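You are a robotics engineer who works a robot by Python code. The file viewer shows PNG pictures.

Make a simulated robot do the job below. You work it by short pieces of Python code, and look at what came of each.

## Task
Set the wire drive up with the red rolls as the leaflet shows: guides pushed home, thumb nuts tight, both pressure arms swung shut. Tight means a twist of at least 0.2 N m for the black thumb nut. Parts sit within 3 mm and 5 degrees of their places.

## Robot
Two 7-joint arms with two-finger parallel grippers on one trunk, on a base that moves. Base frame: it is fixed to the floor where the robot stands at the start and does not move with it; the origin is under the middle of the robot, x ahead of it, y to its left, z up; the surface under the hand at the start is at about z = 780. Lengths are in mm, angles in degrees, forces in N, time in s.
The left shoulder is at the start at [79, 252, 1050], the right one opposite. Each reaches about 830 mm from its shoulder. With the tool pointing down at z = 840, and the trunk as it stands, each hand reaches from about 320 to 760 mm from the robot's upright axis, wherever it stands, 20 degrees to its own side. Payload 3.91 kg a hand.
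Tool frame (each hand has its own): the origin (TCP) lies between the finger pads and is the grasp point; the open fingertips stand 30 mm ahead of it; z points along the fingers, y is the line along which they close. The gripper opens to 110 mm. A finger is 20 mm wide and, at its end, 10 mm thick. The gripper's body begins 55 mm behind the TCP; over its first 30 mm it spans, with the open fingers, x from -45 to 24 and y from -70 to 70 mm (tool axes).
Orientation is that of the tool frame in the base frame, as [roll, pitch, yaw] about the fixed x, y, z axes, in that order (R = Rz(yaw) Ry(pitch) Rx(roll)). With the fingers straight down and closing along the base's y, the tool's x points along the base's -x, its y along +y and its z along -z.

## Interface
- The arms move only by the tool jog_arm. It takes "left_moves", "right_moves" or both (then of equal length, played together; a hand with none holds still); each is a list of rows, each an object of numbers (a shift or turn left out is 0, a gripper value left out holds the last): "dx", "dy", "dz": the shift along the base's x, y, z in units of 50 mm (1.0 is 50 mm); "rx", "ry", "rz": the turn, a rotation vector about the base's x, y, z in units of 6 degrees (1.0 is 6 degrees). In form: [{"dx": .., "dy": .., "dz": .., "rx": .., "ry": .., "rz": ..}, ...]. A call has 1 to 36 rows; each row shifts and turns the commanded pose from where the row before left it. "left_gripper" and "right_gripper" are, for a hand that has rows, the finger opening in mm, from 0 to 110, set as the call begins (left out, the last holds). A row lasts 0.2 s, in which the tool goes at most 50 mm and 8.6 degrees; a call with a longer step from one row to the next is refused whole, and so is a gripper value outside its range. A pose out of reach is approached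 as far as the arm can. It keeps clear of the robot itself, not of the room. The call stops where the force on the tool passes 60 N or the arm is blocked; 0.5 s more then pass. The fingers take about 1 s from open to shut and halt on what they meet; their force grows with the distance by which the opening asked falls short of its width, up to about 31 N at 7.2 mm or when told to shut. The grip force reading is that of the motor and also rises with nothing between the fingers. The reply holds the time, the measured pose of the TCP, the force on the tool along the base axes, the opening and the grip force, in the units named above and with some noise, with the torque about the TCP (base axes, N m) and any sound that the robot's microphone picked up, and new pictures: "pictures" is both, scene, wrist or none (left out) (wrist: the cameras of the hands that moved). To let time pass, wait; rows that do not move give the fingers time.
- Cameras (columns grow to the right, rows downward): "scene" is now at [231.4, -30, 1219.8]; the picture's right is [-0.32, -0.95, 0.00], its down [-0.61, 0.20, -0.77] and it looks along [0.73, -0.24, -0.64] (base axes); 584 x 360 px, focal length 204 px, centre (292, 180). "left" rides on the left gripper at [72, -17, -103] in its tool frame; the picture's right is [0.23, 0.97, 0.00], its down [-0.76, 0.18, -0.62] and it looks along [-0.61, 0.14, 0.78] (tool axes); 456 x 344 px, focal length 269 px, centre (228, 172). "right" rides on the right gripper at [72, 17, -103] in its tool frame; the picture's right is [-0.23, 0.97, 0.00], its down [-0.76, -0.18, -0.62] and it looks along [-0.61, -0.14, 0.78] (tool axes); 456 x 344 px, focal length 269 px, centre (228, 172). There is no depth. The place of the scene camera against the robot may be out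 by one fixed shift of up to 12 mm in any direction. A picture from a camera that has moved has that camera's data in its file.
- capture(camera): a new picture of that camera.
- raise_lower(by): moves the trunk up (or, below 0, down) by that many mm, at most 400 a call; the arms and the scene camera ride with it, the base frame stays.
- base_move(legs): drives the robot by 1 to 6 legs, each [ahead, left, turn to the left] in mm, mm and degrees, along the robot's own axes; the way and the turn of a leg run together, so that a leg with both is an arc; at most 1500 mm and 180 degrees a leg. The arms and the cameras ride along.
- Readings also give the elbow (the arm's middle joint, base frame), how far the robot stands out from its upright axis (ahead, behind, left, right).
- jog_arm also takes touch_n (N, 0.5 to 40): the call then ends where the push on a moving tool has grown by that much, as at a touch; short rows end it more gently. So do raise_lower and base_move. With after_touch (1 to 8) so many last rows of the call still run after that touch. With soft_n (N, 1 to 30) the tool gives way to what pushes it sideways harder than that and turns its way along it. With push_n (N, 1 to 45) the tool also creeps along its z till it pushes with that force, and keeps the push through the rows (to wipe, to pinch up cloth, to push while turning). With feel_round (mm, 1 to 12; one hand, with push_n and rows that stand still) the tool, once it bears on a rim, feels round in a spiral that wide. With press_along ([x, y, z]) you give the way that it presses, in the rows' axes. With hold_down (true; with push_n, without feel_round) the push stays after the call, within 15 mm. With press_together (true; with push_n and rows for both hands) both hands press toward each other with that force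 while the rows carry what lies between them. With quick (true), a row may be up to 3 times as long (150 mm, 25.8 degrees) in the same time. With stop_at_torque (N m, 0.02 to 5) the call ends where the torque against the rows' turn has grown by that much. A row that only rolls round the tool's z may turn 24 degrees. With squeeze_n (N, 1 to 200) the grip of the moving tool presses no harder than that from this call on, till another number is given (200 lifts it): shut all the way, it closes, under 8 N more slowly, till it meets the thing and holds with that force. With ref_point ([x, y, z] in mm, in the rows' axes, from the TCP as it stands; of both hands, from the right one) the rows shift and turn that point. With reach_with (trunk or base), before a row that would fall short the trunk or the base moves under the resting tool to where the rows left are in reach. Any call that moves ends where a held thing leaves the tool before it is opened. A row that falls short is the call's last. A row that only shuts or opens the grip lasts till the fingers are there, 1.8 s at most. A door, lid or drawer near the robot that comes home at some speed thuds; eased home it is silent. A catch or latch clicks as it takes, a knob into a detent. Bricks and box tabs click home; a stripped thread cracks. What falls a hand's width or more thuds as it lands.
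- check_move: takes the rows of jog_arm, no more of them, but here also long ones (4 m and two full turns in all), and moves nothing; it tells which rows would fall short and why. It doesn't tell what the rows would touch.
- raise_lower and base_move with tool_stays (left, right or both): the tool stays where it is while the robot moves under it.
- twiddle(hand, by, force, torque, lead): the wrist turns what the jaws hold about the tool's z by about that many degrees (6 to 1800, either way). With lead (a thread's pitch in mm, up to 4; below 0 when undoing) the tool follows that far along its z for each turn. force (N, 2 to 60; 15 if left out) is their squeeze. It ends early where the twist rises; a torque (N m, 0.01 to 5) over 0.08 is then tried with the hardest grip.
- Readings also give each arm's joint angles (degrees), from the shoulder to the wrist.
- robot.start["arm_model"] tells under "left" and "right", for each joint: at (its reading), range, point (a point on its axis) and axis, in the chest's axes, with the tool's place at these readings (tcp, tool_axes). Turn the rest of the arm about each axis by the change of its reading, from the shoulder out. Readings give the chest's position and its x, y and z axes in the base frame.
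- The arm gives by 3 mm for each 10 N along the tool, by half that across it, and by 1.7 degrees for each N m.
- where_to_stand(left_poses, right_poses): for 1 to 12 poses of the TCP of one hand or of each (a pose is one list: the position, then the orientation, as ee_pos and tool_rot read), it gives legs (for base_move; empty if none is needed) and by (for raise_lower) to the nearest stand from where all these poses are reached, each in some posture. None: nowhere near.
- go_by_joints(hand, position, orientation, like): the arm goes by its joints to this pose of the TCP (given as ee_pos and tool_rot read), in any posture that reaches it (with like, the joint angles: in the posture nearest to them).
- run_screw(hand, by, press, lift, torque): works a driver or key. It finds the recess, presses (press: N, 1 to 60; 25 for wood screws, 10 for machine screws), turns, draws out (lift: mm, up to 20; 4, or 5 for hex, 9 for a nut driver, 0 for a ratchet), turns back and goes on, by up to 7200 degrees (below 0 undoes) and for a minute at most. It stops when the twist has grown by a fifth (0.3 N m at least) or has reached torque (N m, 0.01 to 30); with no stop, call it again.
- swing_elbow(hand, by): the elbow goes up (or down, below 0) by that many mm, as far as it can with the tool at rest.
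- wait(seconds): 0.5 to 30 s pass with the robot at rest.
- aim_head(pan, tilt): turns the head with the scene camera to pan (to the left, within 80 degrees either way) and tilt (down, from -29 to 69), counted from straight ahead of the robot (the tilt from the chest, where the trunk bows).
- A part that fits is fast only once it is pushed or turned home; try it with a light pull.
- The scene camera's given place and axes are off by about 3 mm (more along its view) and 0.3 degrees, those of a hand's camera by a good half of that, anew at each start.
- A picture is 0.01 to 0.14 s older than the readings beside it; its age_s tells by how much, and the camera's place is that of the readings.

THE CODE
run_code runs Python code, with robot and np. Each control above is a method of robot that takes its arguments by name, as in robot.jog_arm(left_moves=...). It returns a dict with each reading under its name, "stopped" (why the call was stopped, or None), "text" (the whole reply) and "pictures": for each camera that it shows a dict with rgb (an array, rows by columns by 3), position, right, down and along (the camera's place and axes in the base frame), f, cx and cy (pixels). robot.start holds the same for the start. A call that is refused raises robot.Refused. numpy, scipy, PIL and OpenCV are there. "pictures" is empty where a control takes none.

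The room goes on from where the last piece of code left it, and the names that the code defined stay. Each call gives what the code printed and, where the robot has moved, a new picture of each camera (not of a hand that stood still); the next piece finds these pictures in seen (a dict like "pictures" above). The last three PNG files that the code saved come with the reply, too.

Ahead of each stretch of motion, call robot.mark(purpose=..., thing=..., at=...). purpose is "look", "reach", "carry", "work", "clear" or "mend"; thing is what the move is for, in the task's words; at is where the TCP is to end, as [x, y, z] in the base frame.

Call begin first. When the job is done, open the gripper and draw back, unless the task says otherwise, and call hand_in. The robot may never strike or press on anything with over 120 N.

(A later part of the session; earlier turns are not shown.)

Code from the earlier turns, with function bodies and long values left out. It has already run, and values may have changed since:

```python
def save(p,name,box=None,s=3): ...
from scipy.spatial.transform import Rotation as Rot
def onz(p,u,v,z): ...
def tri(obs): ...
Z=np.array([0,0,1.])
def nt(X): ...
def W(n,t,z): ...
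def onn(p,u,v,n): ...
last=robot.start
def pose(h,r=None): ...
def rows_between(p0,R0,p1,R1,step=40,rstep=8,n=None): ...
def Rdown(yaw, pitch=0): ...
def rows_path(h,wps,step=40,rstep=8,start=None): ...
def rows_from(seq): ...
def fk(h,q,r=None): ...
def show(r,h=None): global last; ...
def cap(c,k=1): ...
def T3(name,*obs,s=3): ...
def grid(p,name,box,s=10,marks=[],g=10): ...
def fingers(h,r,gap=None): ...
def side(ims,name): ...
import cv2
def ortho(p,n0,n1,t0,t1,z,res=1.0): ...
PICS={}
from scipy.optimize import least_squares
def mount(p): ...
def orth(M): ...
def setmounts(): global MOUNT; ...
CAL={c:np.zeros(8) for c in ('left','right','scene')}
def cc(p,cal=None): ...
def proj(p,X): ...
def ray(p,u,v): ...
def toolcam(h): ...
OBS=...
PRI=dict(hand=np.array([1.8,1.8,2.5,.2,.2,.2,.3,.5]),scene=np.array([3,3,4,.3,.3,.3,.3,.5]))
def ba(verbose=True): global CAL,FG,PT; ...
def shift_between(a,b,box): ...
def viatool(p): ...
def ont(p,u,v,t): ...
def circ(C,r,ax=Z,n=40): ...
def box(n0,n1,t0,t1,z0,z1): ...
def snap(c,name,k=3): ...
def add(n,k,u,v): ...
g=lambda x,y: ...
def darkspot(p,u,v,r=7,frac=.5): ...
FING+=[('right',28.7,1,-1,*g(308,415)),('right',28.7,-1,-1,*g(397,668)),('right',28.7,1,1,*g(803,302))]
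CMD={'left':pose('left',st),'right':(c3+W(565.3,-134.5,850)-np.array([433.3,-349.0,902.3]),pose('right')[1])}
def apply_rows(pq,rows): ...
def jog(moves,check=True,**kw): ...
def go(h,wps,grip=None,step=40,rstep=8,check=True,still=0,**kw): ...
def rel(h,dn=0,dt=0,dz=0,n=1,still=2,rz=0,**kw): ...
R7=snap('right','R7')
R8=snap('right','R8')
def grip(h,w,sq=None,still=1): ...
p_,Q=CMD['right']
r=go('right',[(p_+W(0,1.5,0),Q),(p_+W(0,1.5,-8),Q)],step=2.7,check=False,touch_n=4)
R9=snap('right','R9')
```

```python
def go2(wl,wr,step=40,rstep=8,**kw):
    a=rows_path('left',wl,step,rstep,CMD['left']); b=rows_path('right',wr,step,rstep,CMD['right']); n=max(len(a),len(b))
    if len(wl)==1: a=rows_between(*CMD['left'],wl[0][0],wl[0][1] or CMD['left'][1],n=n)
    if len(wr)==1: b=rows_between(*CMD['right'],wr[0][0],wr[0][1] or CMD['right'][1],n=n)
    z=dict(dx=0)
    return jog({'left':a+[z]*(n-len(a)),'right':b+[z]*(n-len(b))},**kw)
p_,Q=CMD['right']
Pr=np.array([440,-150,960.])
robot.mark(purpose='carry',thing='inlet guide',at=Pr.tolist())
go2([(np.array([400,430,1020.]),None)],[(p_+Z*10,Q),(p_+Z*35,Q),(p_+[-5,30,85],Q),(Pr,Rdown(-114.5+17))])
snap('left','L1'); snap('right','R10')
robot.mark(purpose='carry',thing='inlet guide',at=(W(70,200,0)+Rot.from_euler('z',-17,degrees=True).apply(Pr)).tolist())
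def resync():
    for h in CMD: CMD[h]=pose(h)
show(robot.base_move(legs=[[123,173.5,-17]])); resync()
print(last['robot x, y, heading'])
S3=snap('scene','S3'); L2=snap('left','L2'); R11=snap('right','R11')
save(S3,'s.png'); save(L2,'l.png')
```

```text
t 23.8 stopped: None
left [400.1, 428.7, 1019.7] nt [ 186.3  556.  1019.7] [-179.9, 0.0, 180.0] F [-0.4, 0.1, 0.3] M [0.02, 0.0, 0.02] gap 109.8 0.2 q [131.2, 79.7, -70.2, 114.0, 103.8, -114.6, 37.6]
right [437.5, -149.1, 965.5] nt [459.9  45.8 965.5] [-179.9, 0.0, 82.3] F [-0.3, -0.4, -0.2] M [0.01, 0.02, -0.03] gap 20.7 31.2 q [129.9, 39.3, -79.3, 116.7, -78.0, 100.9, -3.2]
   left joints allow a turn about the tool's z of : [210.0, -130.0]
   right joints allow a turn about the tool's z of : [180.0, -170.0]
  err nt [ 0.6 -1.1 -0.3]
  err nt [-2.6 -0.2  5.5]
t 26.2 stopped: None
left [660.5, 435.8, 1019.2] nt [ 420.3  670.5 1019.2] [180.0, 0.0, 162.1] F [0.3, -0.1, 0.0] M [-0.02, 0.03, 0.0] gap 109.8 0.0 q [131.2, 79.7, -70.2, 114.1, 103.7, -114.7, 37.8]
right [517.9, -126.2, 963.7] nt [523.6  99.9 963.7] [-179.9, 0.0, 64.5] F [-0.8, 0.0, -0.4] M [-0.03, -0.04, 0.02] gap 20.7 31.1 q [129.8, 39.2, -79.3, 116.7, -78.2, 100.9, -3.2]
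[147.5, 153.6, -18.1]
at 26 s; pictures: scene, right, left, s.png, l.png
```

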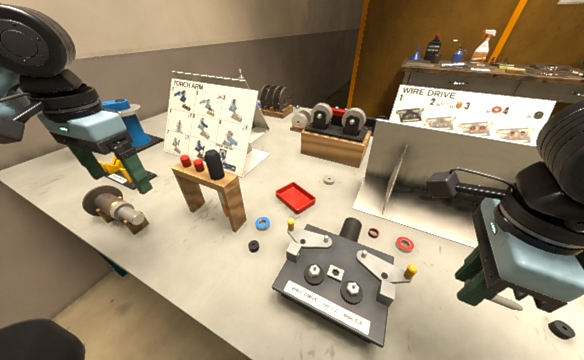

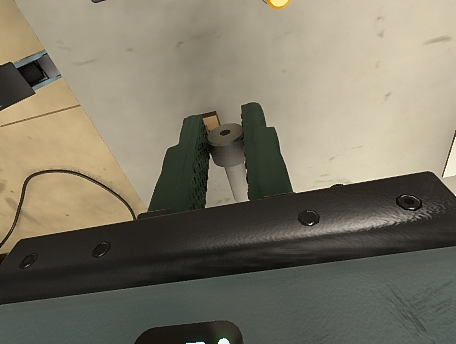

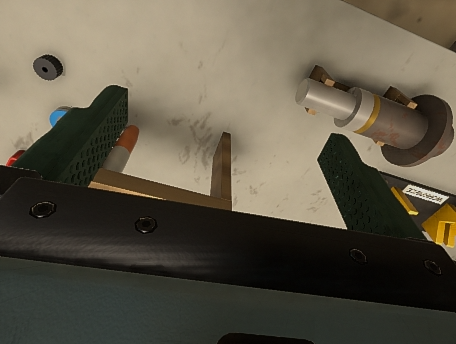

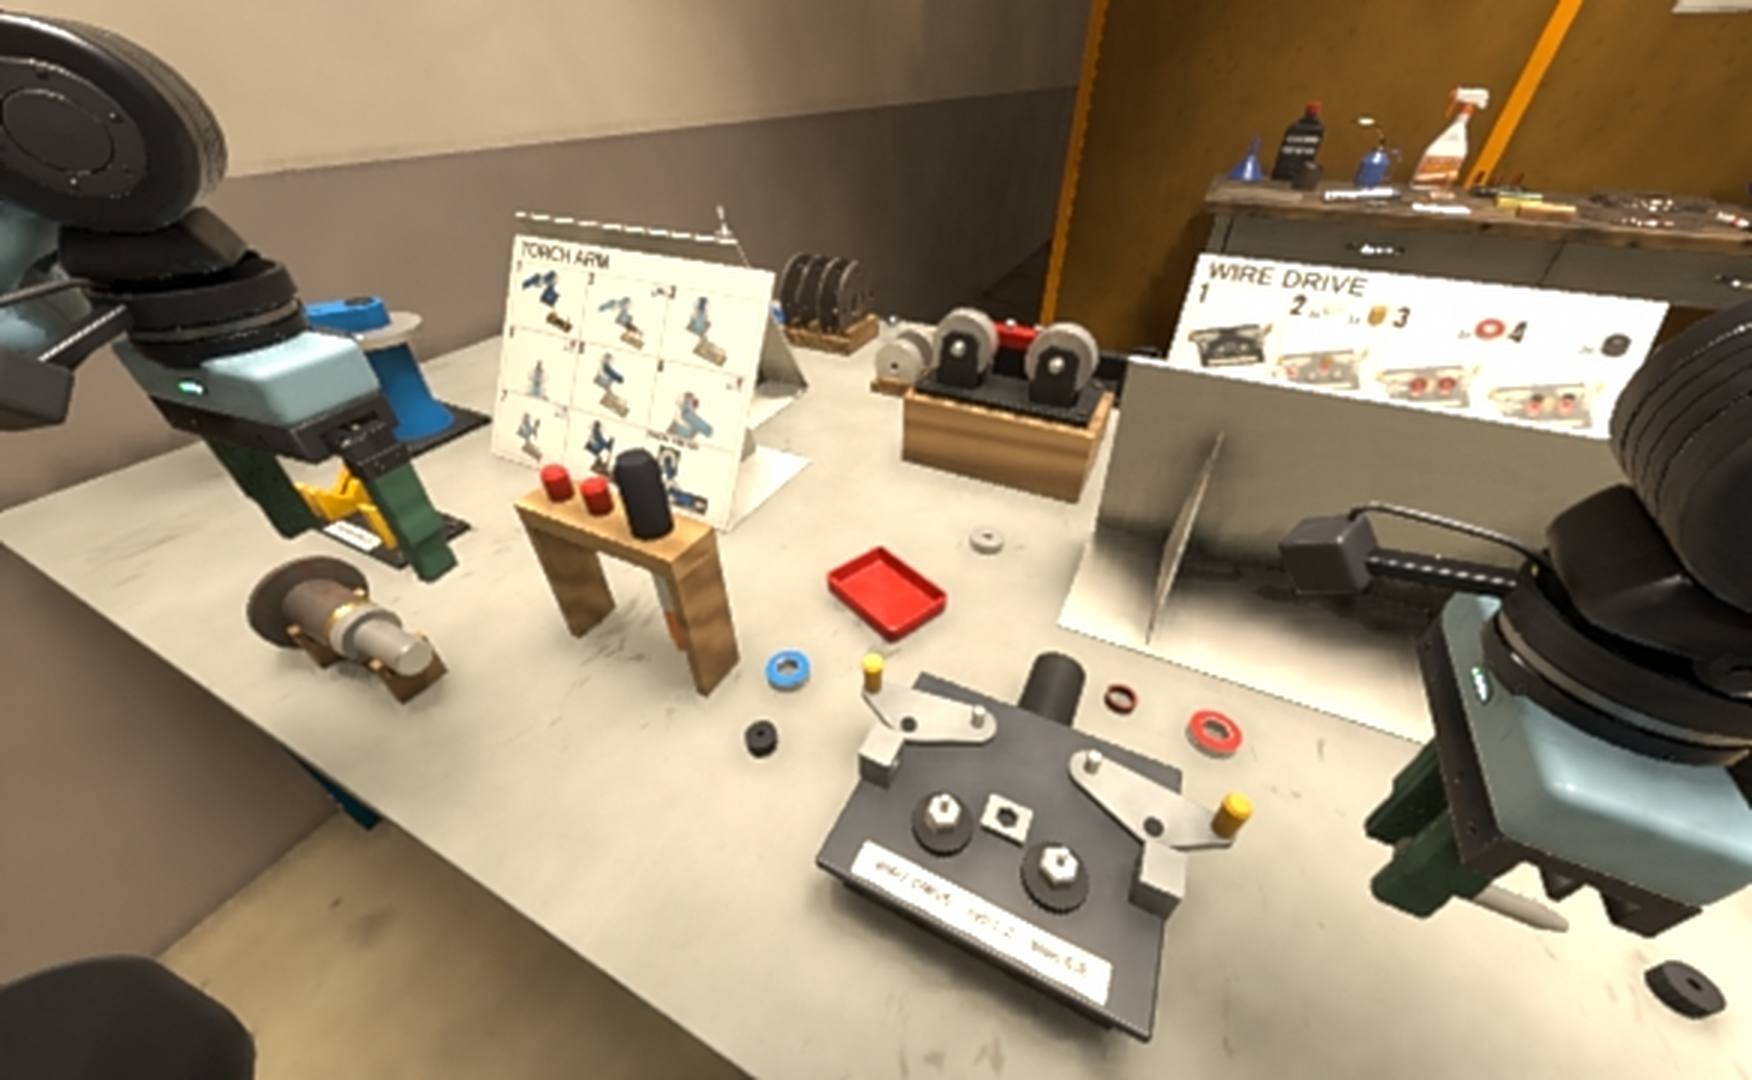

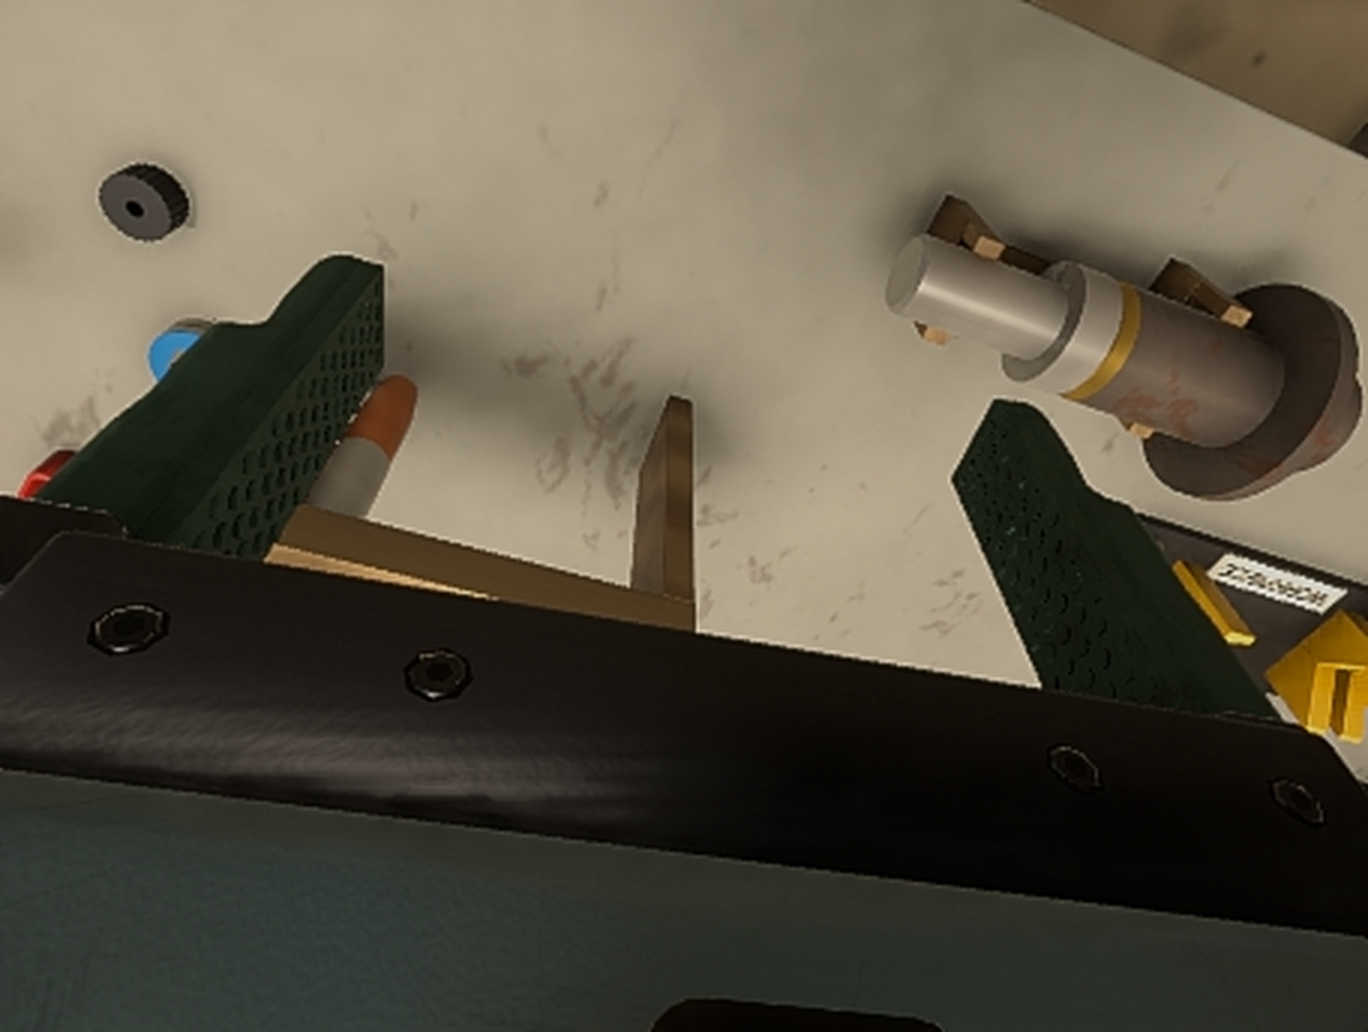

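```python
P=W(522,310,945)
robot.mark(purpose='carry',thing='inlet guide',at=P.tolist())
go('right',[(P,Rdown(-114.5))],still=1)
R12=snap('right','R12'); S4=snap('scene','S4'); save(R12,'r.png',(0,0,456,240),4)
grid(S3,'s.png',(235,205,425,355),9)
```

```text
t 28.0 stopped: None
right [600.0, 64.4, 945.2] nt [519.3 307.4 945.2] [179.9, 0.2, 65.3] F [-0.2, -0.5, 0.3] M [0.0, -0.01, 0.02] gap 20.7 31.3 q [129.8, 3.9, -83.7, 89.7, -83.2, 96.9, 3.3]
   right joints allow a turn about the tool's z of : [170.0, -170.0]
  err nt [-2.7 -2.6  0.2]
at 28 s; pictures: scene, right, r.png, s.png
```

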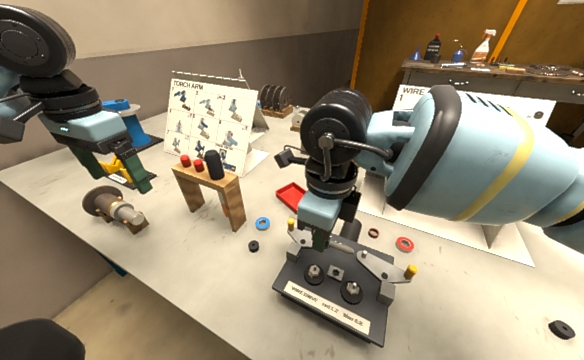

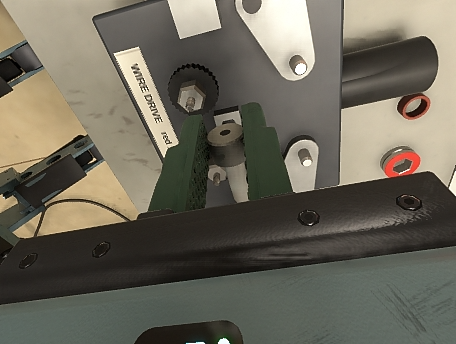

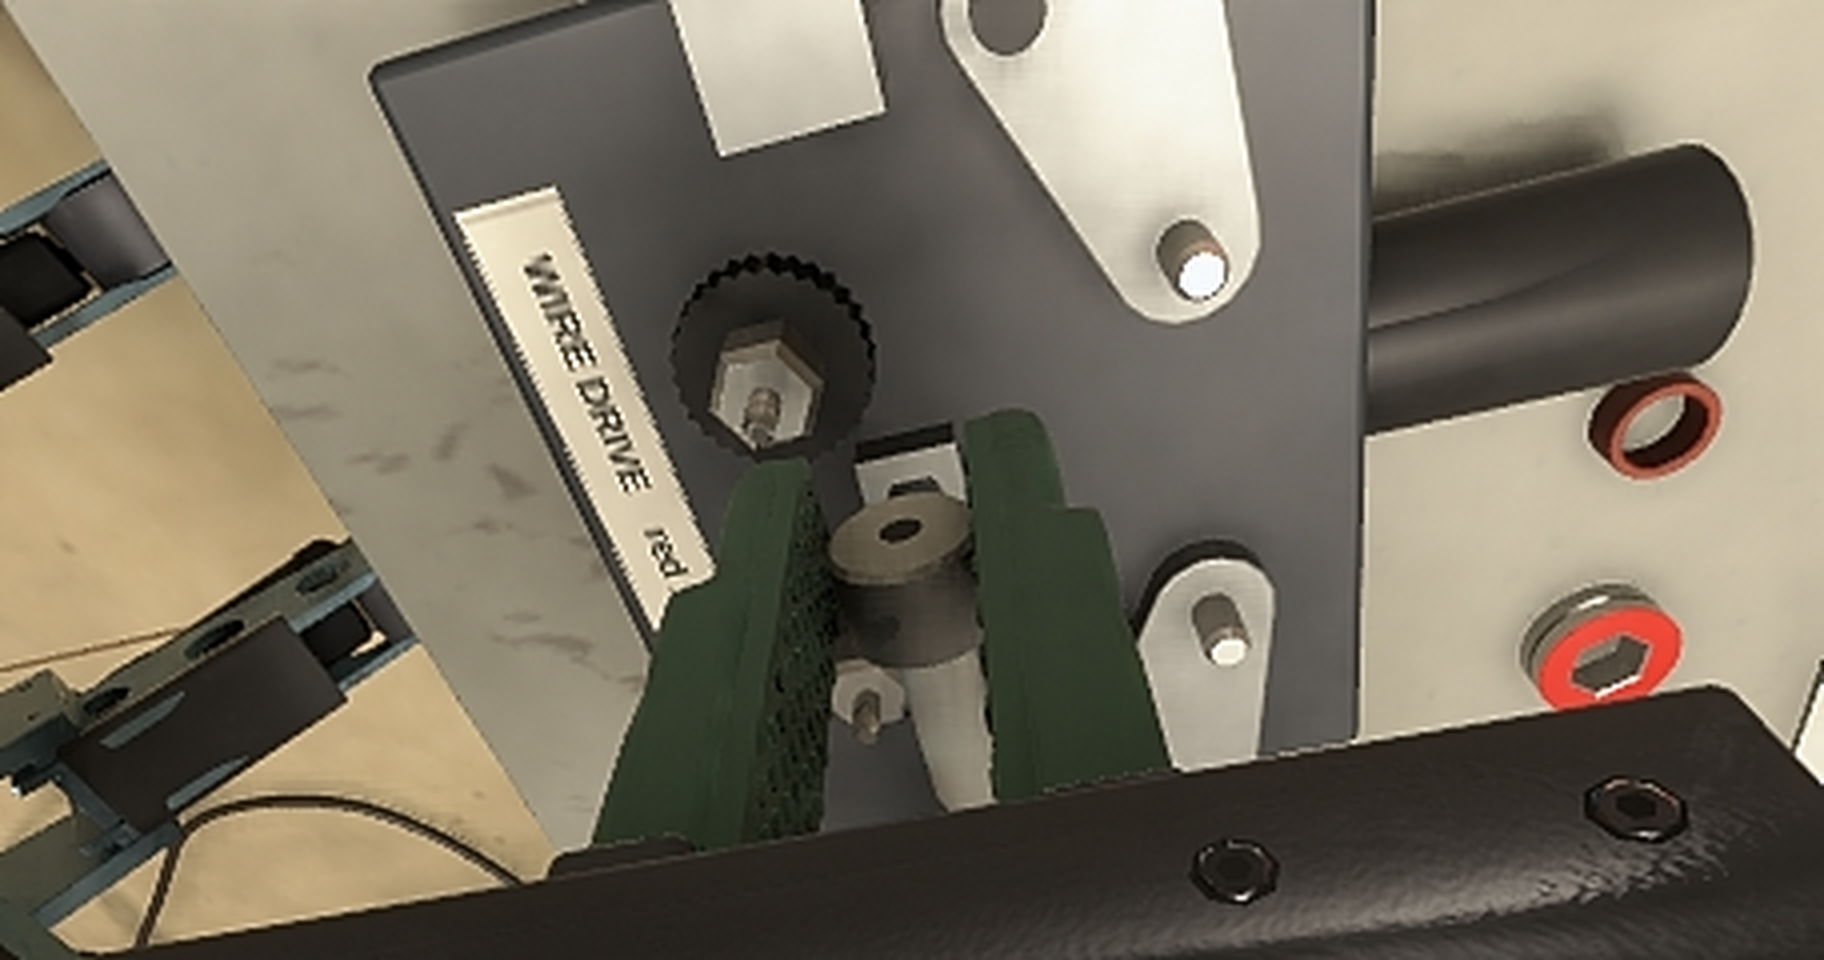

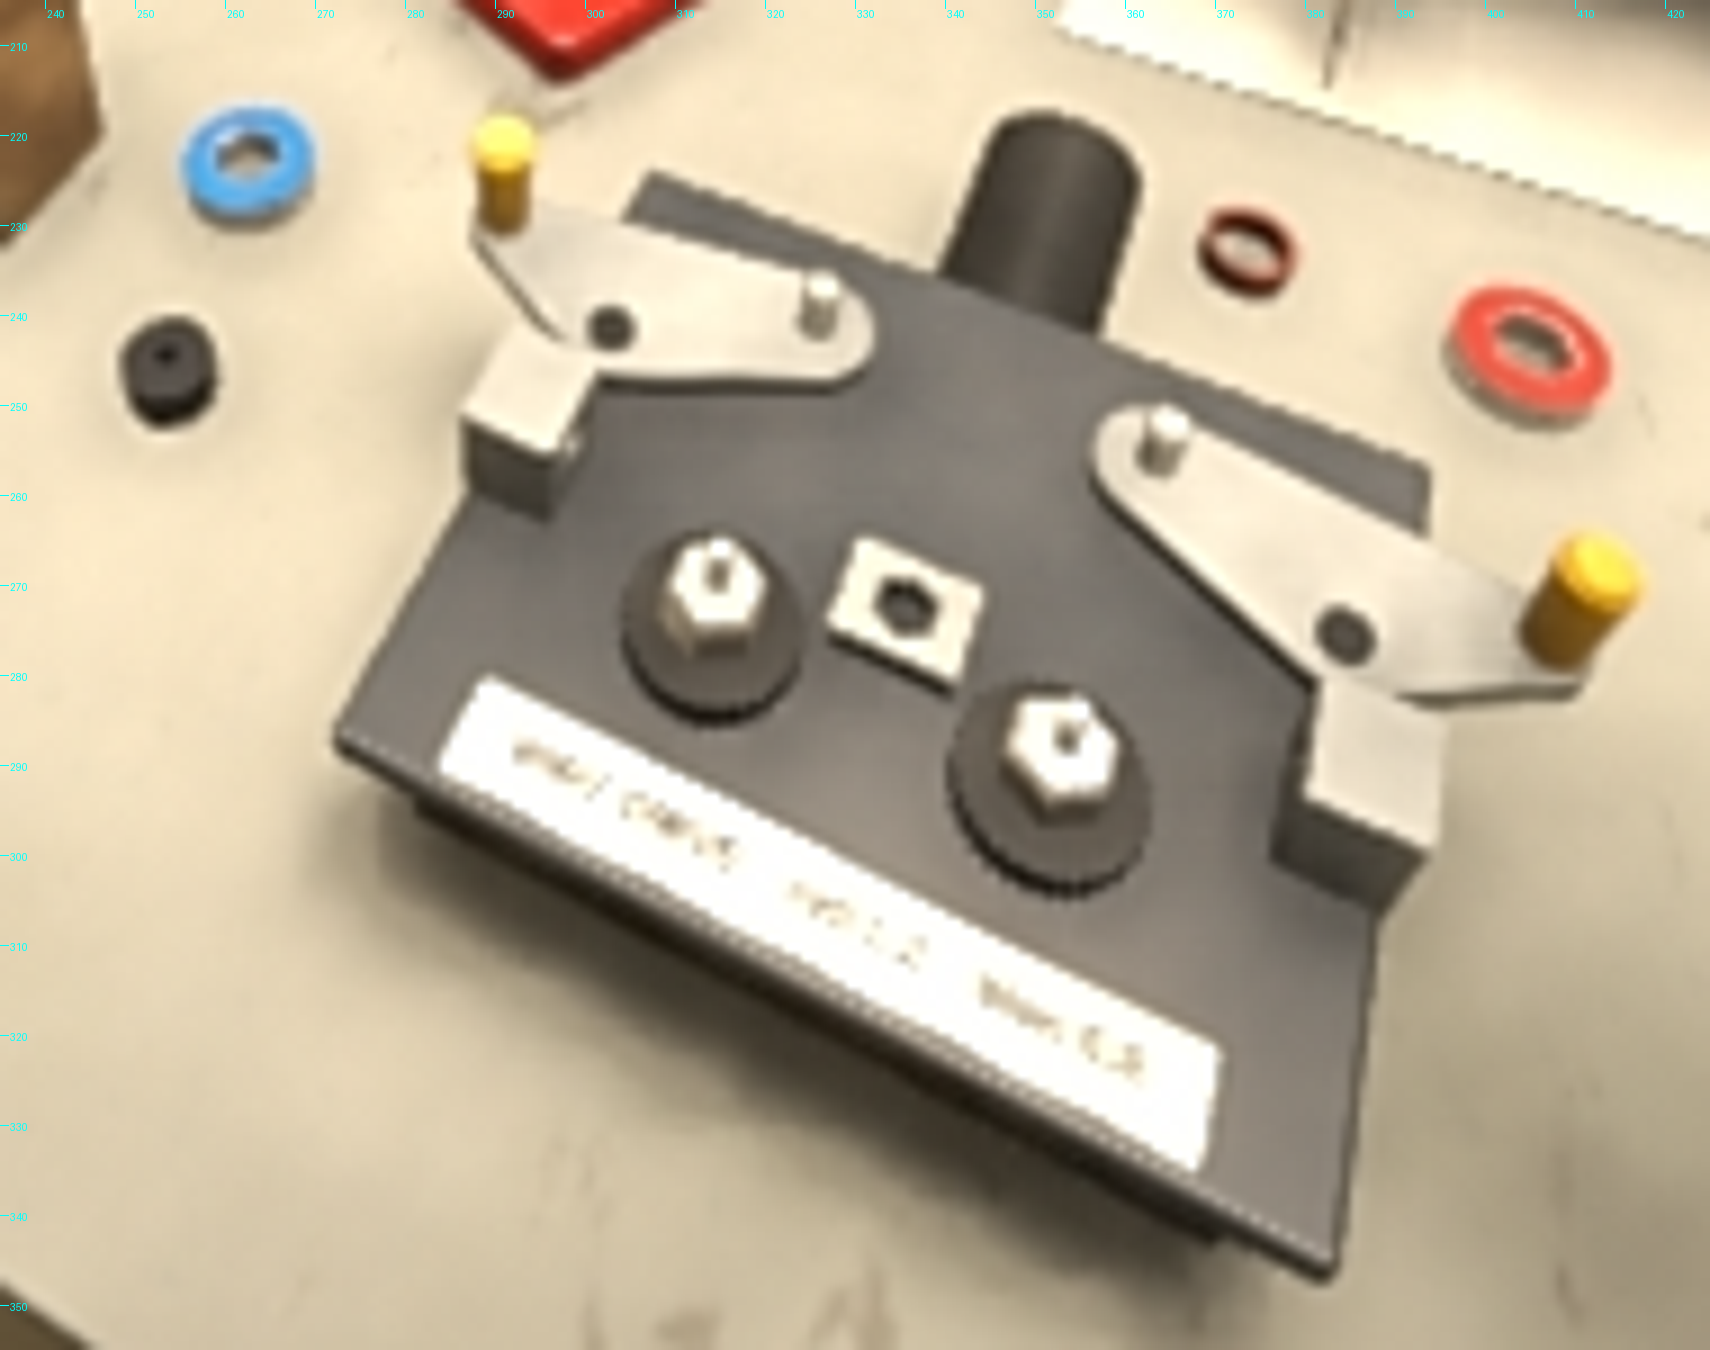

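```python
s3=lambda x,y:('S3',235+x/9,205+y/9); r12=lambda x,y:('R12',x/4,y/4); s1=lambda x,y:('S1',130+x/5,140+y/5)
def addm(n,*os):
    for o in os: add(n,*o)
addm('plFL',s3(333,735),r12(368,80))
addm('lblk_FI',s3(548,455),r12(722,157))
addm('lblk_BI',s3(604,360),r12(886,110))
addm('lpin',s3(821,288),r12(1202,272),s1(404,272))
addm('rpin',s3(1168,421),r12(1227,647),s1(559,286))
addm('lpiv',s3(611,328),r12(1007,13),s1(304,320))
addm('sock_FL',s3(826,622),r12(856,464),s1(404,406))
addm('lstud',s3(720,549),r12(757,432),s1(333,378))
addm('rstud',s3(1074,708),r12(868,731),s1(493,393))
addm('red1',s3(1532,347),r12(1611,665))
addm('ring',s3(1250,246),r12(1665,428),s1(657,230))
addm('plBR',s3(1433,465),r12(1360,742))
addm('nutL',s3(168,356),('L2',135/3,208/3),s1(99,410))
addm('blue1',s3(248,157),s1(146,314))
addm('lknob',s3(504,141),s1(231,247))
addm('rknob',s3(1598,570),s1(716,284))
addm('rpiv',s3(1346,636),s1(632,343))
addm('grey2',('S3',987/3,537/3),('S1',225.3,154.5))
addm('stoolFR',('S3',673/3,566/3),('S1',680/7,120+376/7))
addm('stoolBR',('S3',717/3,529/3),('S1',783/7,120+283/7))
addm('torch',('S3',637/3,462/3),('S1',505/7,120+155/7))
DP={}; DS={}
def stand_of(p):
    b=np.array(p['base'])
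    for i,s in enumerate(STANDS):
        if np.abs(b-s).max()<6: return i
    STANDS.append(b); return len(STANDS)-1
STANDS=[]
def rv2m(v): return cv2.Rodrigues(np.radians(np.array(v,float)))[0]
def cc(p,cal=None,dp=None,ds=None):
    cal=cal or CAL; dp=DP if dp is None else dp; ds=DS if ds is None else ds
    if isinstance(p,str): p=PICS[p]
    c=cal[p['cam']]
    if 'M' not in p: p['M']=orth(np.array([p['right'],p['down'],p['along']]).T)
    M=p['M']; q=dict(p); pos=p['position']+M@c[:3]
    if p['cam']=='scene': pos=pos+rv2m([0,0,p['base'][2]])@cal['shift']
    M=M@rv2m(c[3:6])
    d=dp.get(p.get('name'))
    if d is not None:
        Rr=rv2m(d[3:]); o=p['tool'][0] if 'tool' in p else pos; pos=o+Rr@(pos-o)+d[:3]; M=Rr@M
    if 'base' in p:
        d=ds.get(stand_of(p))
        if d is not None:
            Rr=rv2m([0,0,d[2]]); o=np.array([*p['base'][:2],0]); pos=o+Rr@(pos-o)+[d[0],d[1],0]; M=Rr@M
    q['position']=pos; q['right'],q['down'],q['along']=M.T; q['f']=p['f']*(1+c[6]/100); q['k']=c[7]/100; q.pop('M')
    return q
ZP={}
def ba(verbose=True,only=None):
    global CAL,FG
    for k,p in PICS.items(): p['name']=k
    names=[n for n in (only or OBS) if len(OBS[n])>1]; X0=[tri([(cc(k),u,v) for k,u,v in OBS[n]])[0] for n in names]
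    ks=sorted({o[0] for n in names for o in OBS[n]}); cur=stand_of(dict(base=last['robot x, y, heading'])); ss=sorted({stand_of(PICS[k]) for k in ks}-{cur})
    by={k:([i for i,n in enumerate(names) for o in OBS[n] if o[0]==k],np.array([o[1:] for n in names for o in OBS[n] if o[0]==k])) for k in ks}
    a=30+6*len(ks); b=a+3*len(ss)
    pp=np.concatenate([[1,1,1,.08,.08,.08] if PICS[k]['cam']=='scene' else [.4,.4,.4,.06,.06,.06] for k in ks])
    FH={h:np.array([f[1:] for f in FING if f[0]==h]) for h in('left','right')}; TC={h:toolcam(h) for h in FH}
    def unpack(x): return dict(left=x[0:8],right=x[8:16],scene=x[16:24],shift=x[24:27]),x[27:30],dict(zip(ks,x[30:a].reshape(-1,6))),dict(zip(ss,x[a:b].reshape(-1,3))),x[b:].reshape(-1,3)
    def res(x):
        cal,fg,dp,ds,X=unpack(x); r=[cal['left']/PRI['hand'],cal['right']/PRI['hand'],cal['scene']/PRI['scene'],cal['shift']/6,fg/[.7,1,1],x[30:a]/pp,x[a:b]/np.tile([3,3,.3],len(ss))]
        for h,F in FH.items(): r.append(((proj(cc(TC[h],cal),np.c_[F[:,1]*(10+fg[0]),F[:,2]*(F[:,0]/2+fg[1]),F[:,0]*0+30+fg[2]])-F[:,3:])/.4).ravel())
        for k in ks: r.append(((proj(cc(k,cal,dp,ds),X[by[k][0]])-by[k][1])/.4).ravel())
        r.append([(X[names.index(n)][2]-z)/s for n,(z,s) in ZP.items() if n in names])
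        return np.concatenate(r)
    x0=np.concatenate([CAL['left'],CAL['right'],CAL['scene'],CAL['shift'],FG]+[DP.get(k,np.zeros(6)) for k in ks]+[DS.get(s,np.zeros(3)) for s in ss]+[np.ravel(X0)])
    s=least_squares(res,x0,loss='soft_l1',f_scale=2,x_scale='jac',max_nfev=25,ftol=1e-5)
    CAL,FG,dp,ds,X=unpack(s.x); DP.update(dp); DS.clear(); DS.update(ds); PT.update(zip(names,X)); sd=unpack(np.sqrt(np.diag(np.linalg.inv(s.jac.T@s.jac))))
    for k in CAL: print(k,np.round(CAL[k],2).tolist())
    print('fingers',FG,'cost',round(s.cost,1),'stands',{k:np.round(v,2).tolist() for k,v in DS.items()})
    for i,n in enumerate(names):
        if verbose is True or n in verbose: print(n,nt(PT[n]),'+-',sd[4][i],' '.join(f"{k}{np.round(proj(cc(k),PT[n])-[u,v],1).tolist()}" for k,u,v in OBS[n]))
import time; t0=time.time(); ba(); print(time.time()-t0)
```

```text
left [-1.12, -0.07, 1.29, 0.13, -0.08, -0.18, -0.02, -0.04]
right [1.03, 1.21, -0.98, -0.05, 0.09, 0.23, 0.07, 0.03]
scene [-0.38, -0.21, -1.87, 0.23, -0.03, -0.21, 0.09, 0.05]
shift [-2.34, -2.47, 3.15]
fingers [-0.5  0.9  0. ] cost 27.5 stands {0: [0.61, 0.11, -0.03]}
nutR [ 631.8 -125.9  793.8] +- [1.5 1.1 1.6] R0[-0.0, -0.0] S1[0.2, 0.3] S2[0.0, -0.1] R3[0.2, -0.1] R4[-0.0, -0.0] R5[-0.1, 0.1]
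grey1 [ 384.8 -180.1  793.1] +- [1.3 1.1 1.1] R3[0.0, 0.0] R0[0.2, -0.2] S1[0.2, -0.3]
ghead [ 565.9 -130.4  803.5] +- [1.4 1.  1.4] R3[0.1, 0.1] S1[-0.1, 0.0] R4[-0.0, -0.0] R5[-0.0, -0.0]
gtip [ 565.8 -189.1  803.6] +- [1.5 1.1 1.1] R0[0.0, 0.1] S1[-0.4, 0.3] R4[-0.1, -0.0] R3[0.4, 0.3] R5[-0.2, -0.1]
cr0 [ 548.3 -133.5  778.4] +- [1.4 0.9 1.2] R3[-0.4, -0.2] R0[-0.1, 0.1] S1[0.1, -0.1] R4[0.1, 0.1] R5[0.2, -0.0]
brass [480.   19.8 815.6] +- [1.9 1.2 3. ] R0[0.0, 0.5] S1[-0.0, 0.2] S2[-0.1, 0.4]
bush [999.4 151.8 803.2] +- [1.9 1.9 3.1] R1[-0.0, 0.3] R2[0.2, -0.4]
leafBR [1045.2 -158.1  785.2] +- [1.9 1.7 2.3] R1[0.0, -0.3] R2[-0.2, 0.4]
leafTR [1186.9 -159.5 1048.5] +- [4.7 1.8 2.7] R2[-0.0, -0.0] S0[0.1, 0.1]
red1 [696.7 139.2 794.3] +- [0.8 1.  1.4] R2[0.0, 0.1] S1[0.1, -0.2] S2[0.2, -0.2] S3[0.0, -0.4] R12[-0.2, -0.1]
plFL [439.2 367.5 838.7] +- [0.6 0.5 1.3] L0[-0.1, -0.0] S1[-0.0, -0.2] S2[-0.3, -0.2] S3[-0.1, 0.3] R12[0.1, -0.0]
woodFL [458.7  40.1 782.8] +- [1.8 1.1 3.2] R0[0.0, -0.0] S1[0.0, -0.2] S2[-0.1, 0.1]
cr1 [ 583.6 -133.8  777.4] +- [1.4 1.2 2.5] R4[0.0, -0.1] R3[-0.1, -0.0] R5[0.1, 0.1]
ck0 [ 548.6 -132.9  802.1] +- [1.5 1.1 2.2] R4[0.1, 0.1] R3[-0.1, -0.1]
ck1 [ 553.9 -162.6  803.7] +- [1.5 1.2 1.7] R4[-0.1, -0.1] R3[0.1, 0.1] R5[0.1, 0.0]
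ck2 [ 572.7 -163.6  802.1] +- [1.5 1.3 1.8] R4[-0.0, -0.0] R3[0.0, 0.0] R5[0.0, 0.0]
lblk_FI [500.5 347.2 869.4] +- [0.5 0.5 1.6] S3[0.4, -0.0] R12[-0.1, -0.1]
lblk_BI [526.7 347.5 869.6] +- [0.5 0.6 1.8] S3[-0.4, 0.1] R12[0.1, 0.1]
lpin [572.2 310.4 864.2] +- [0.5 0.7 1.5] S3[-0.1, -0.0] R12[0.1, 0.1] S1[-0.3, 0.4]
rpin [572.1 229.5 864.3] +- [0.5 0.9 1.4] S3[-0.2, 0.4] R12[0.2, 0.1] S1[-0.2, -0.0]
lpiv [547.3 353.3 852.3] +- [0.5 0.6 1.6] S3[0.1, 0.0] R12[-0.1, -0.1] S1[0.3, -0.2]
sock_FL [503.3 283.  849.5] +- [0.6 0.7 1.4] S3[0.3, -0.1] R12[-0.3, -0.2] S1[0.5, -0.4]
lstud [493.1 305.6 876.4] +- [0.6 0.6 1.3] S3[0.0, -0.0] R12[0.1, 0.0] S1[-0.2, 0.2]
rstud [493.8 233.8 875.2] +- [0.6 0.7 1.3] S3[-0.0, 0.2] R12[0.1, 0.0] S1[-0.3, -0.0]
ring [700.6 214.5 789.9] +- [0.9 1.3 1.8] S3[-0.1, -0.3] R12[-0.0, 0.0] S1[0.2, 0.1]
plBR [608.8 169.8 839.3] +- [0.6 1.3 1.6] S3[0.1, -0.1] R12[-0.1, -0.0]
nutL [522.8 473.  795.4] +- [1.1 0.9 1.8] S3[0.1, -0.2] L2[0.0, -0.1] S1[0.0, 0.0]
blue1 [593.9 493.9 791.8] +- [4.9 2.1 5. ] S3[0.0, -0.0] S1[-0.0, 0.0]
lknob [565.6 391.9 880.7] +- [3.2 1.1 3.3] S3[-0.1, 0.1] S1[0.0, -0.1]
rknob [565.4 147.3 880.9] +- [1.7 1.4 2.6] S3[0.0, -0.0] S1[-0.0, 0.0]
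rpiv [544.6 186.  857.1] +- [1.7 1.2 2.8] S3[0.1, -0.1] S1[-0.1, 0.1]
grey2 [863.  393.5 793.8] +- [8.5 1.6 6. ] S3[-0.0, 0.0] S1[0.0, -0.0]
stoolFR [535.4 539.8 940.1] +- [5.  2.9 3.8] S3[0.2, -0.2] S1[-0.1, 0.2]
stoolBR [572.4 527.2 952.9] +- [5.3 2.5 3.6] S3[-0.1, 0.1] S1[0.1, -0.1]
torch [ 560.   578.5 1004.2] +- [6.9 3.9 3.8] S3[0.1, -0.1] S1[-0.1, 0.1]
1.622272253036499
at 28 s; pictures: none, as the robot has not moved
```

```python
P=W(515,382,930)
robot.mark(purpose='carry',thing='inlet guide',at=P.tolist())
go('right',[(P,Rdown(-114.5))],step=25,still=1)
R13=snap('right','R13'); S5=snap('scene','S5'); save(R13,'r.png',(0,0,456,240),4); grid(R13,'a.png',(190,75,270,145),14)
grid(cc(S5),'s.png',(235,170,345,290),9,fingers('right',last)+[pose('right')[0]+pose('right')[1].apply([[-1,0,23.8],[-59.5,0,23.8]])])
```

```text
t 29.2 stopped: None
right [629.1, 131.6, 930.5] nt [517.9 380.6 930.5] [179.9, 0.2, 65.3] F [0.7, -0.3, -0.4] M [0.02, 0.01, 0.04] gap 20.7 31.6 q [129.1, -9.0, -85.2, 74.2, -85.2, 95.5, 0.4]
   right joints allow a turn about the tool's z of : [170.0, -170.0]
  err nt [ 2.9 -1.4  0.5]
at 29 s; pictures: scene, right, r.png, a.png, s.png
```

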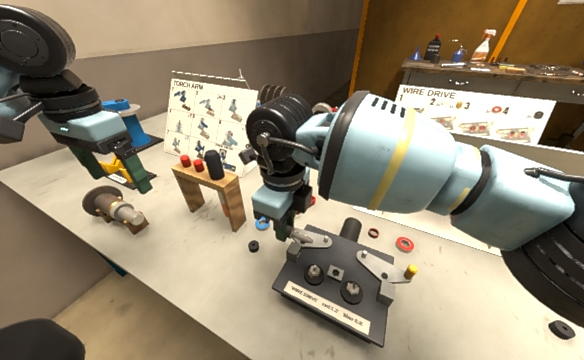

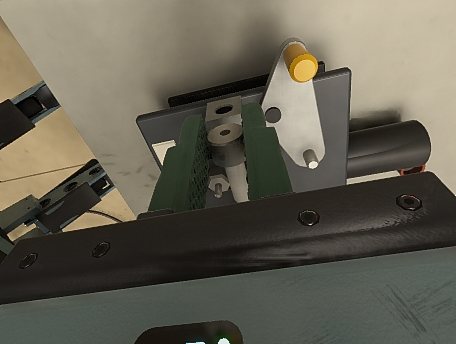

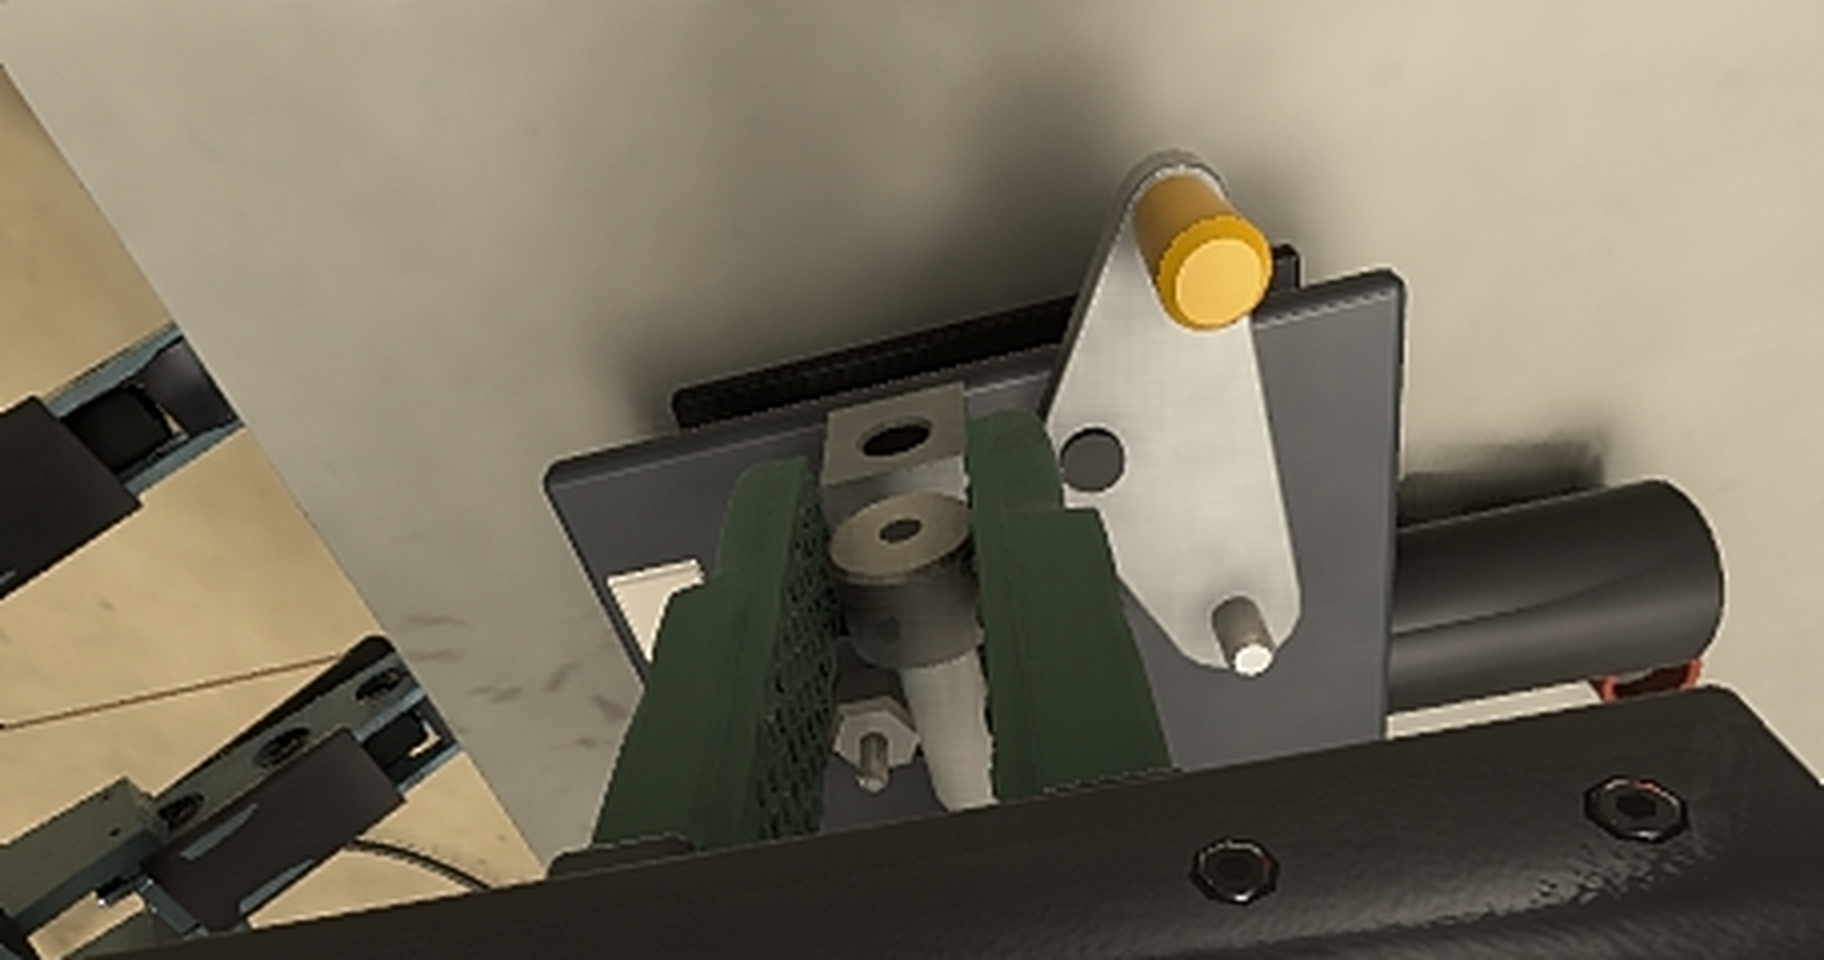

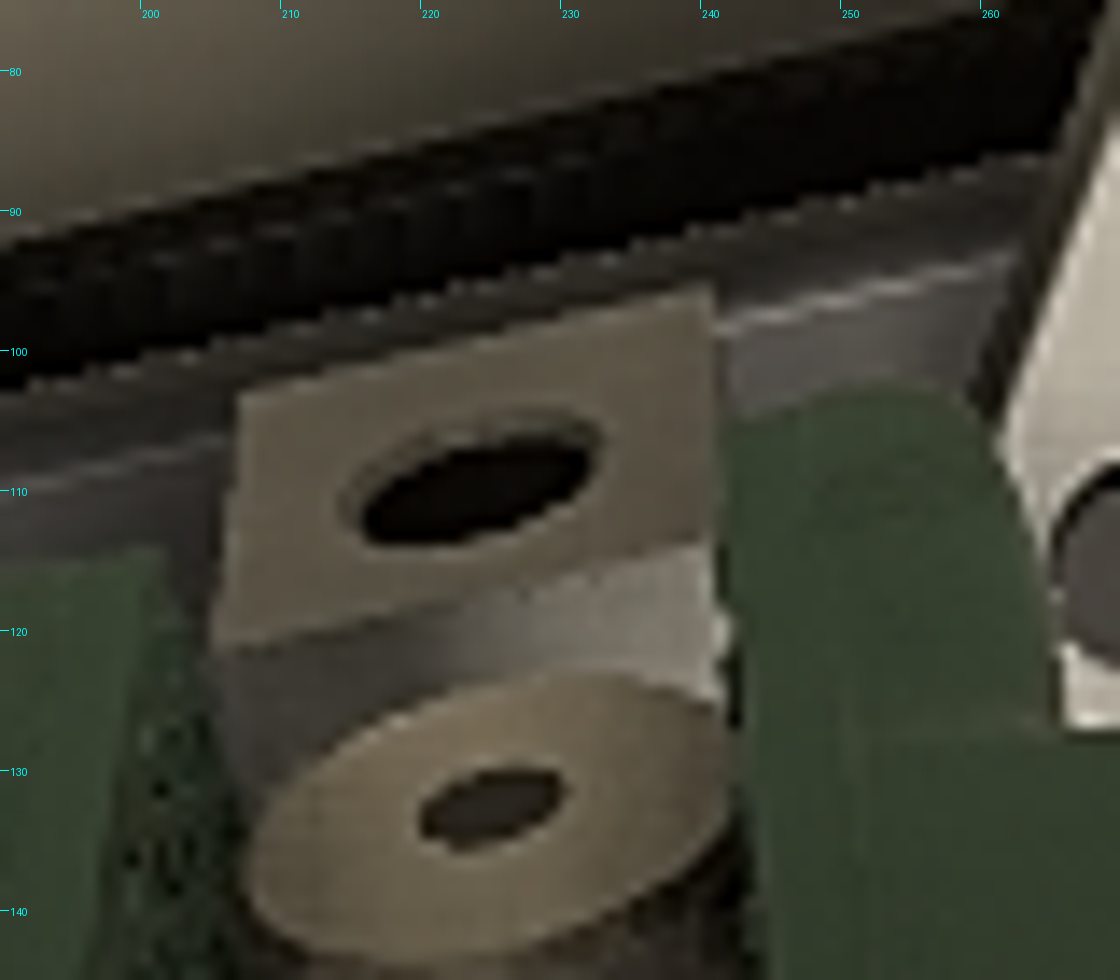

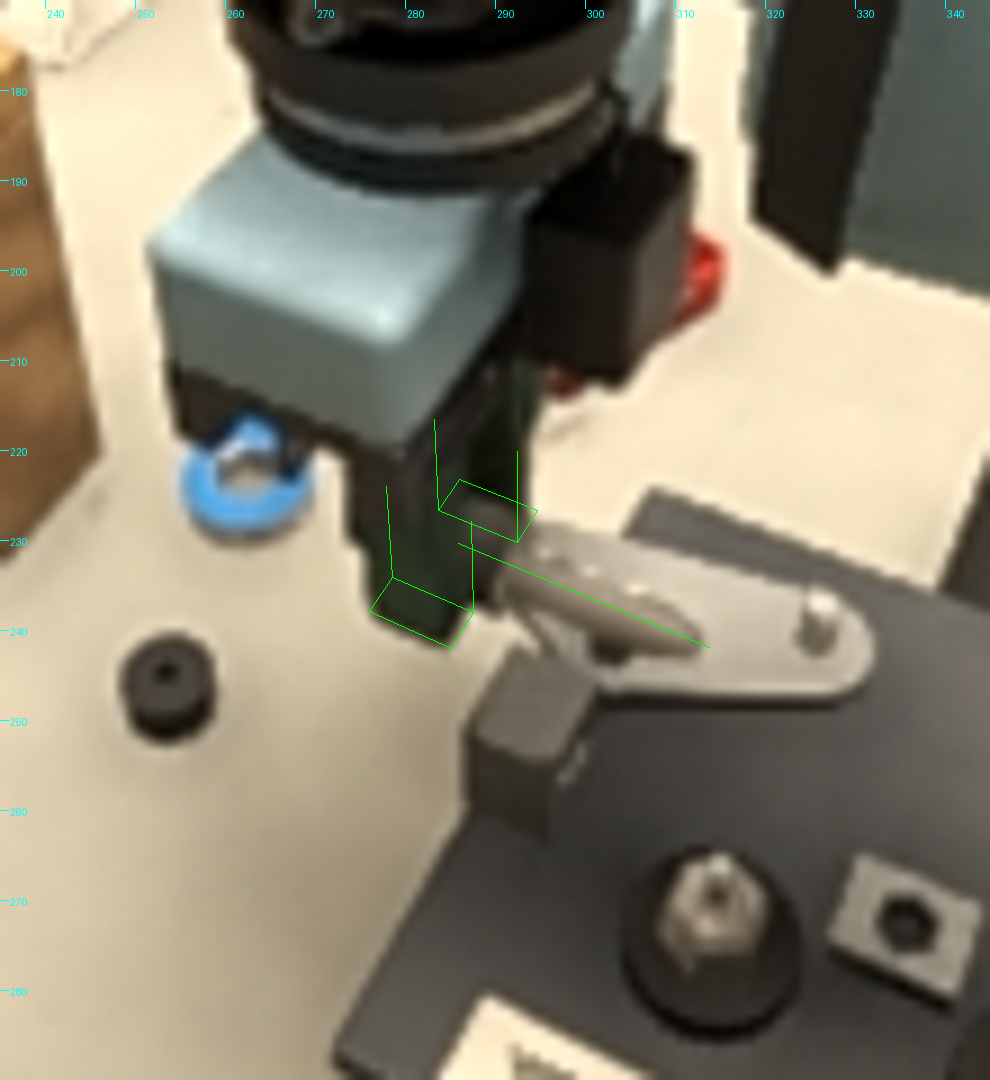

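```python
r13=lambda x,y:('R13',x/4,y/4); z13=lambda x,y:('R13',190+x/14,75+y/14)
addm('lpiv',r13(1093,460)); addm('lpin',r13(1253,658)); addm('lknob',r13(1217,280)); addm('lstud',r13(874,779)); addm('plFL',r13(543,484))
addm('lblk_FO',z13(212,655),s3(462,414),s1(211,367)); addm('lblk_FOb',z13(238,398),('L0',113.8,182.3),s3(468,486))
ba(['lblk_FO','lblk_FOb','lblk_FI','lblk_BI','lpiv','lpin','lknob','lstud','plFL','rpin','rstud'])
c=cc('R13'); tf=(nt(PT['lblk_FO'])[1]+nt(PT['lblk_FOb'])[1])/2
for x,y in [(212,655),(238,398),(711,285),(700,542),(471,478),(477,492)]: print(nt(ont(c,*z13(x,y)[1:],tf)))
def intool(k,u,v,axis=1,val=0):
    c=cc(k); P,Q=PICS[k]['tool']; o,d=ray(cc(toolcam(c['cam'])),u,v); return o+d*(val-o[axis])/d[axis]
print(intool('R13',*z13(491,808)[1:],2,23.8))
```

```text
left [-1.49, -0.02, 1.21, 0.14, 0.05, -0.19, 0.07, 0.04]
right [1.09, 1.18, -1.05, -0.08, 0.07, 0.26, 0.12, -0.04]
scene [-0.49, -0.3, -1.73, 0.25, -0.04, -0.2, 0.14, 0.07]
shift [-2.66, -2.98, 3.17]
fingers [-0.5  0.9 -0.1] cost 37.3 stands {0: [0.8, -0.14, 0.05]}
plFL [439.4 367.8 838.2] +- [0.6 0.4 1.2] L0[-0.8, -0.1] S1[-0.1, -0.1] S2[-0.3, -0.1] S3[-0.1, 0.3] R12[0.0, -0.1] R13[-0.1, -0.2]
lblk_FI [500.8 347.4 869. ] +- [0.5 0.5 1.5] S3[0.4, -0.0] R12[-0.1, -0.1]
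lblk_BI [527.  347.7 869.2] +- [0.5 0.5 1.7] S3[-0.4, 0.0] R12[0.1, 0.1]
lpin [572.3 310.7 864.9] +- [0.4 0.7 1.3] S3[-0.1, -0.3] R12[0.1, 0.4] S1[-0.4, 0.1] R13[-0.0, -0.3]
rpin [572.3 229.6 864.2] +- [0.5 0.9 1.3] S3[-0.2, 0.3] R12[0.2, 0.1] S1[-0.2, 0.0]
lpiv [547.8 353.5 851.4] +- [0.4 0.5 1.3] S3[0.1, 0.1] R12[0.0, -0.2] S1[0.4, -0.1] R13[-0.1, 0.2]
lstud [493.4 305.8 875.7] +- [0.5 0.6 1.2] S3[0.0, 0.0] R12[0.2, -0.3] S1[-0.1, 0.3] R13[-0.1, 0.3]
rstud [494.1 233.9 875. ] +- [0.6 0.7 1.2] S3[-0.0, 0.1] R12[0.1, 0.1] S1[-0.3, 0.1]
lknob [566.8 392.7 879.7] +- [0.4 0.6 1.4] S3[-0.0, -0.1] S1[0.2, -0.1] R13[-0.1, -0.0]
lblk_FO [500.5 369.1 869. ] +- [0.5 0.5 1.3] R13[-0.0, -0.0] S3[0.1, 0.2] S1[-0.0, -0.3]
lblk_FOb [500.5 369.  840.1] +- [0.5 0.5 1.4] R13[0.4, 0.4] L0[0.9, 0.1] S3[-0.4, 0.3]
[500.5 369.  869. ]
[500.1 369.  839.3]
[526.9 369.  838.7]
[525.  369.  868.4]
[513.5 369.  855.8]
[513.8 369.  857.6]
[-1.2 -0.4 23.8]
at 29 s; pictures: none, as the robot has not moved
```

```python
Q=Rdown(-114.5); P=W(513.5,436,880)
robot.mark(purpose='carry',thing='inlet guide',at=P.tolist())
go('right',[(W(514,420,924),Q),(W(513.5,436,908),Q),(W(513.5,437,888),Q),(P,Q)],step=14,still=2)
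R14=snap('right','R14'); S6=snap('scene','S6')
HOLE=W(513.6,369,856)
def gl(): return [pose('right')[0]+pose('right')[1].apply([[-1,0,23.8],[-59.5,0,23.8]])]
grid(cc(S6),'s.png',(215,150,325,270),9,fingers('right',last)+gl()+[HOLE,PT['lblk_FO']])
```

```text
Traceback (most recent call last):
  File "code31", line 4, in <module>
    go('right',[(W(514,420,924),Q),(W(513.5,436,908),Q),(W(513.5,437,888),Q),(P,Q)],step=14,still=2)
    ~~^^^^^^^^^^^^^^^^^^^^^^^^^^^^^^^^^^^^^^^^^^^^^^^^^^^^^^^^^^^^^^^^^^^^^^^^^^^^^^^^^^^^^^^^^^^^^^
  File "code20", line 25, in go
    return jog({h:rows},check,**kw)
  File "code20", line 15, in jog
    if not c.startswith('every'): raise Exception(c)
                                  ^^^^^^^^^^^^^^^^^^
Exception: right hand would fall short: row 2, 3, 4, 5 (row 2: the arm would meet the robot's body; short by 6.0 mm and 0.0 degrees; no clear posture reaches the last pose from here; it does with the base 71.0 mm ahead and 71.0 to the left; it does with the tool turned by [14.0, 5.0, 0.0] degrees about the base axes; with reach_with the robot looks for a place from which the rows are in reach)
at 29 s; pictures: scene
```

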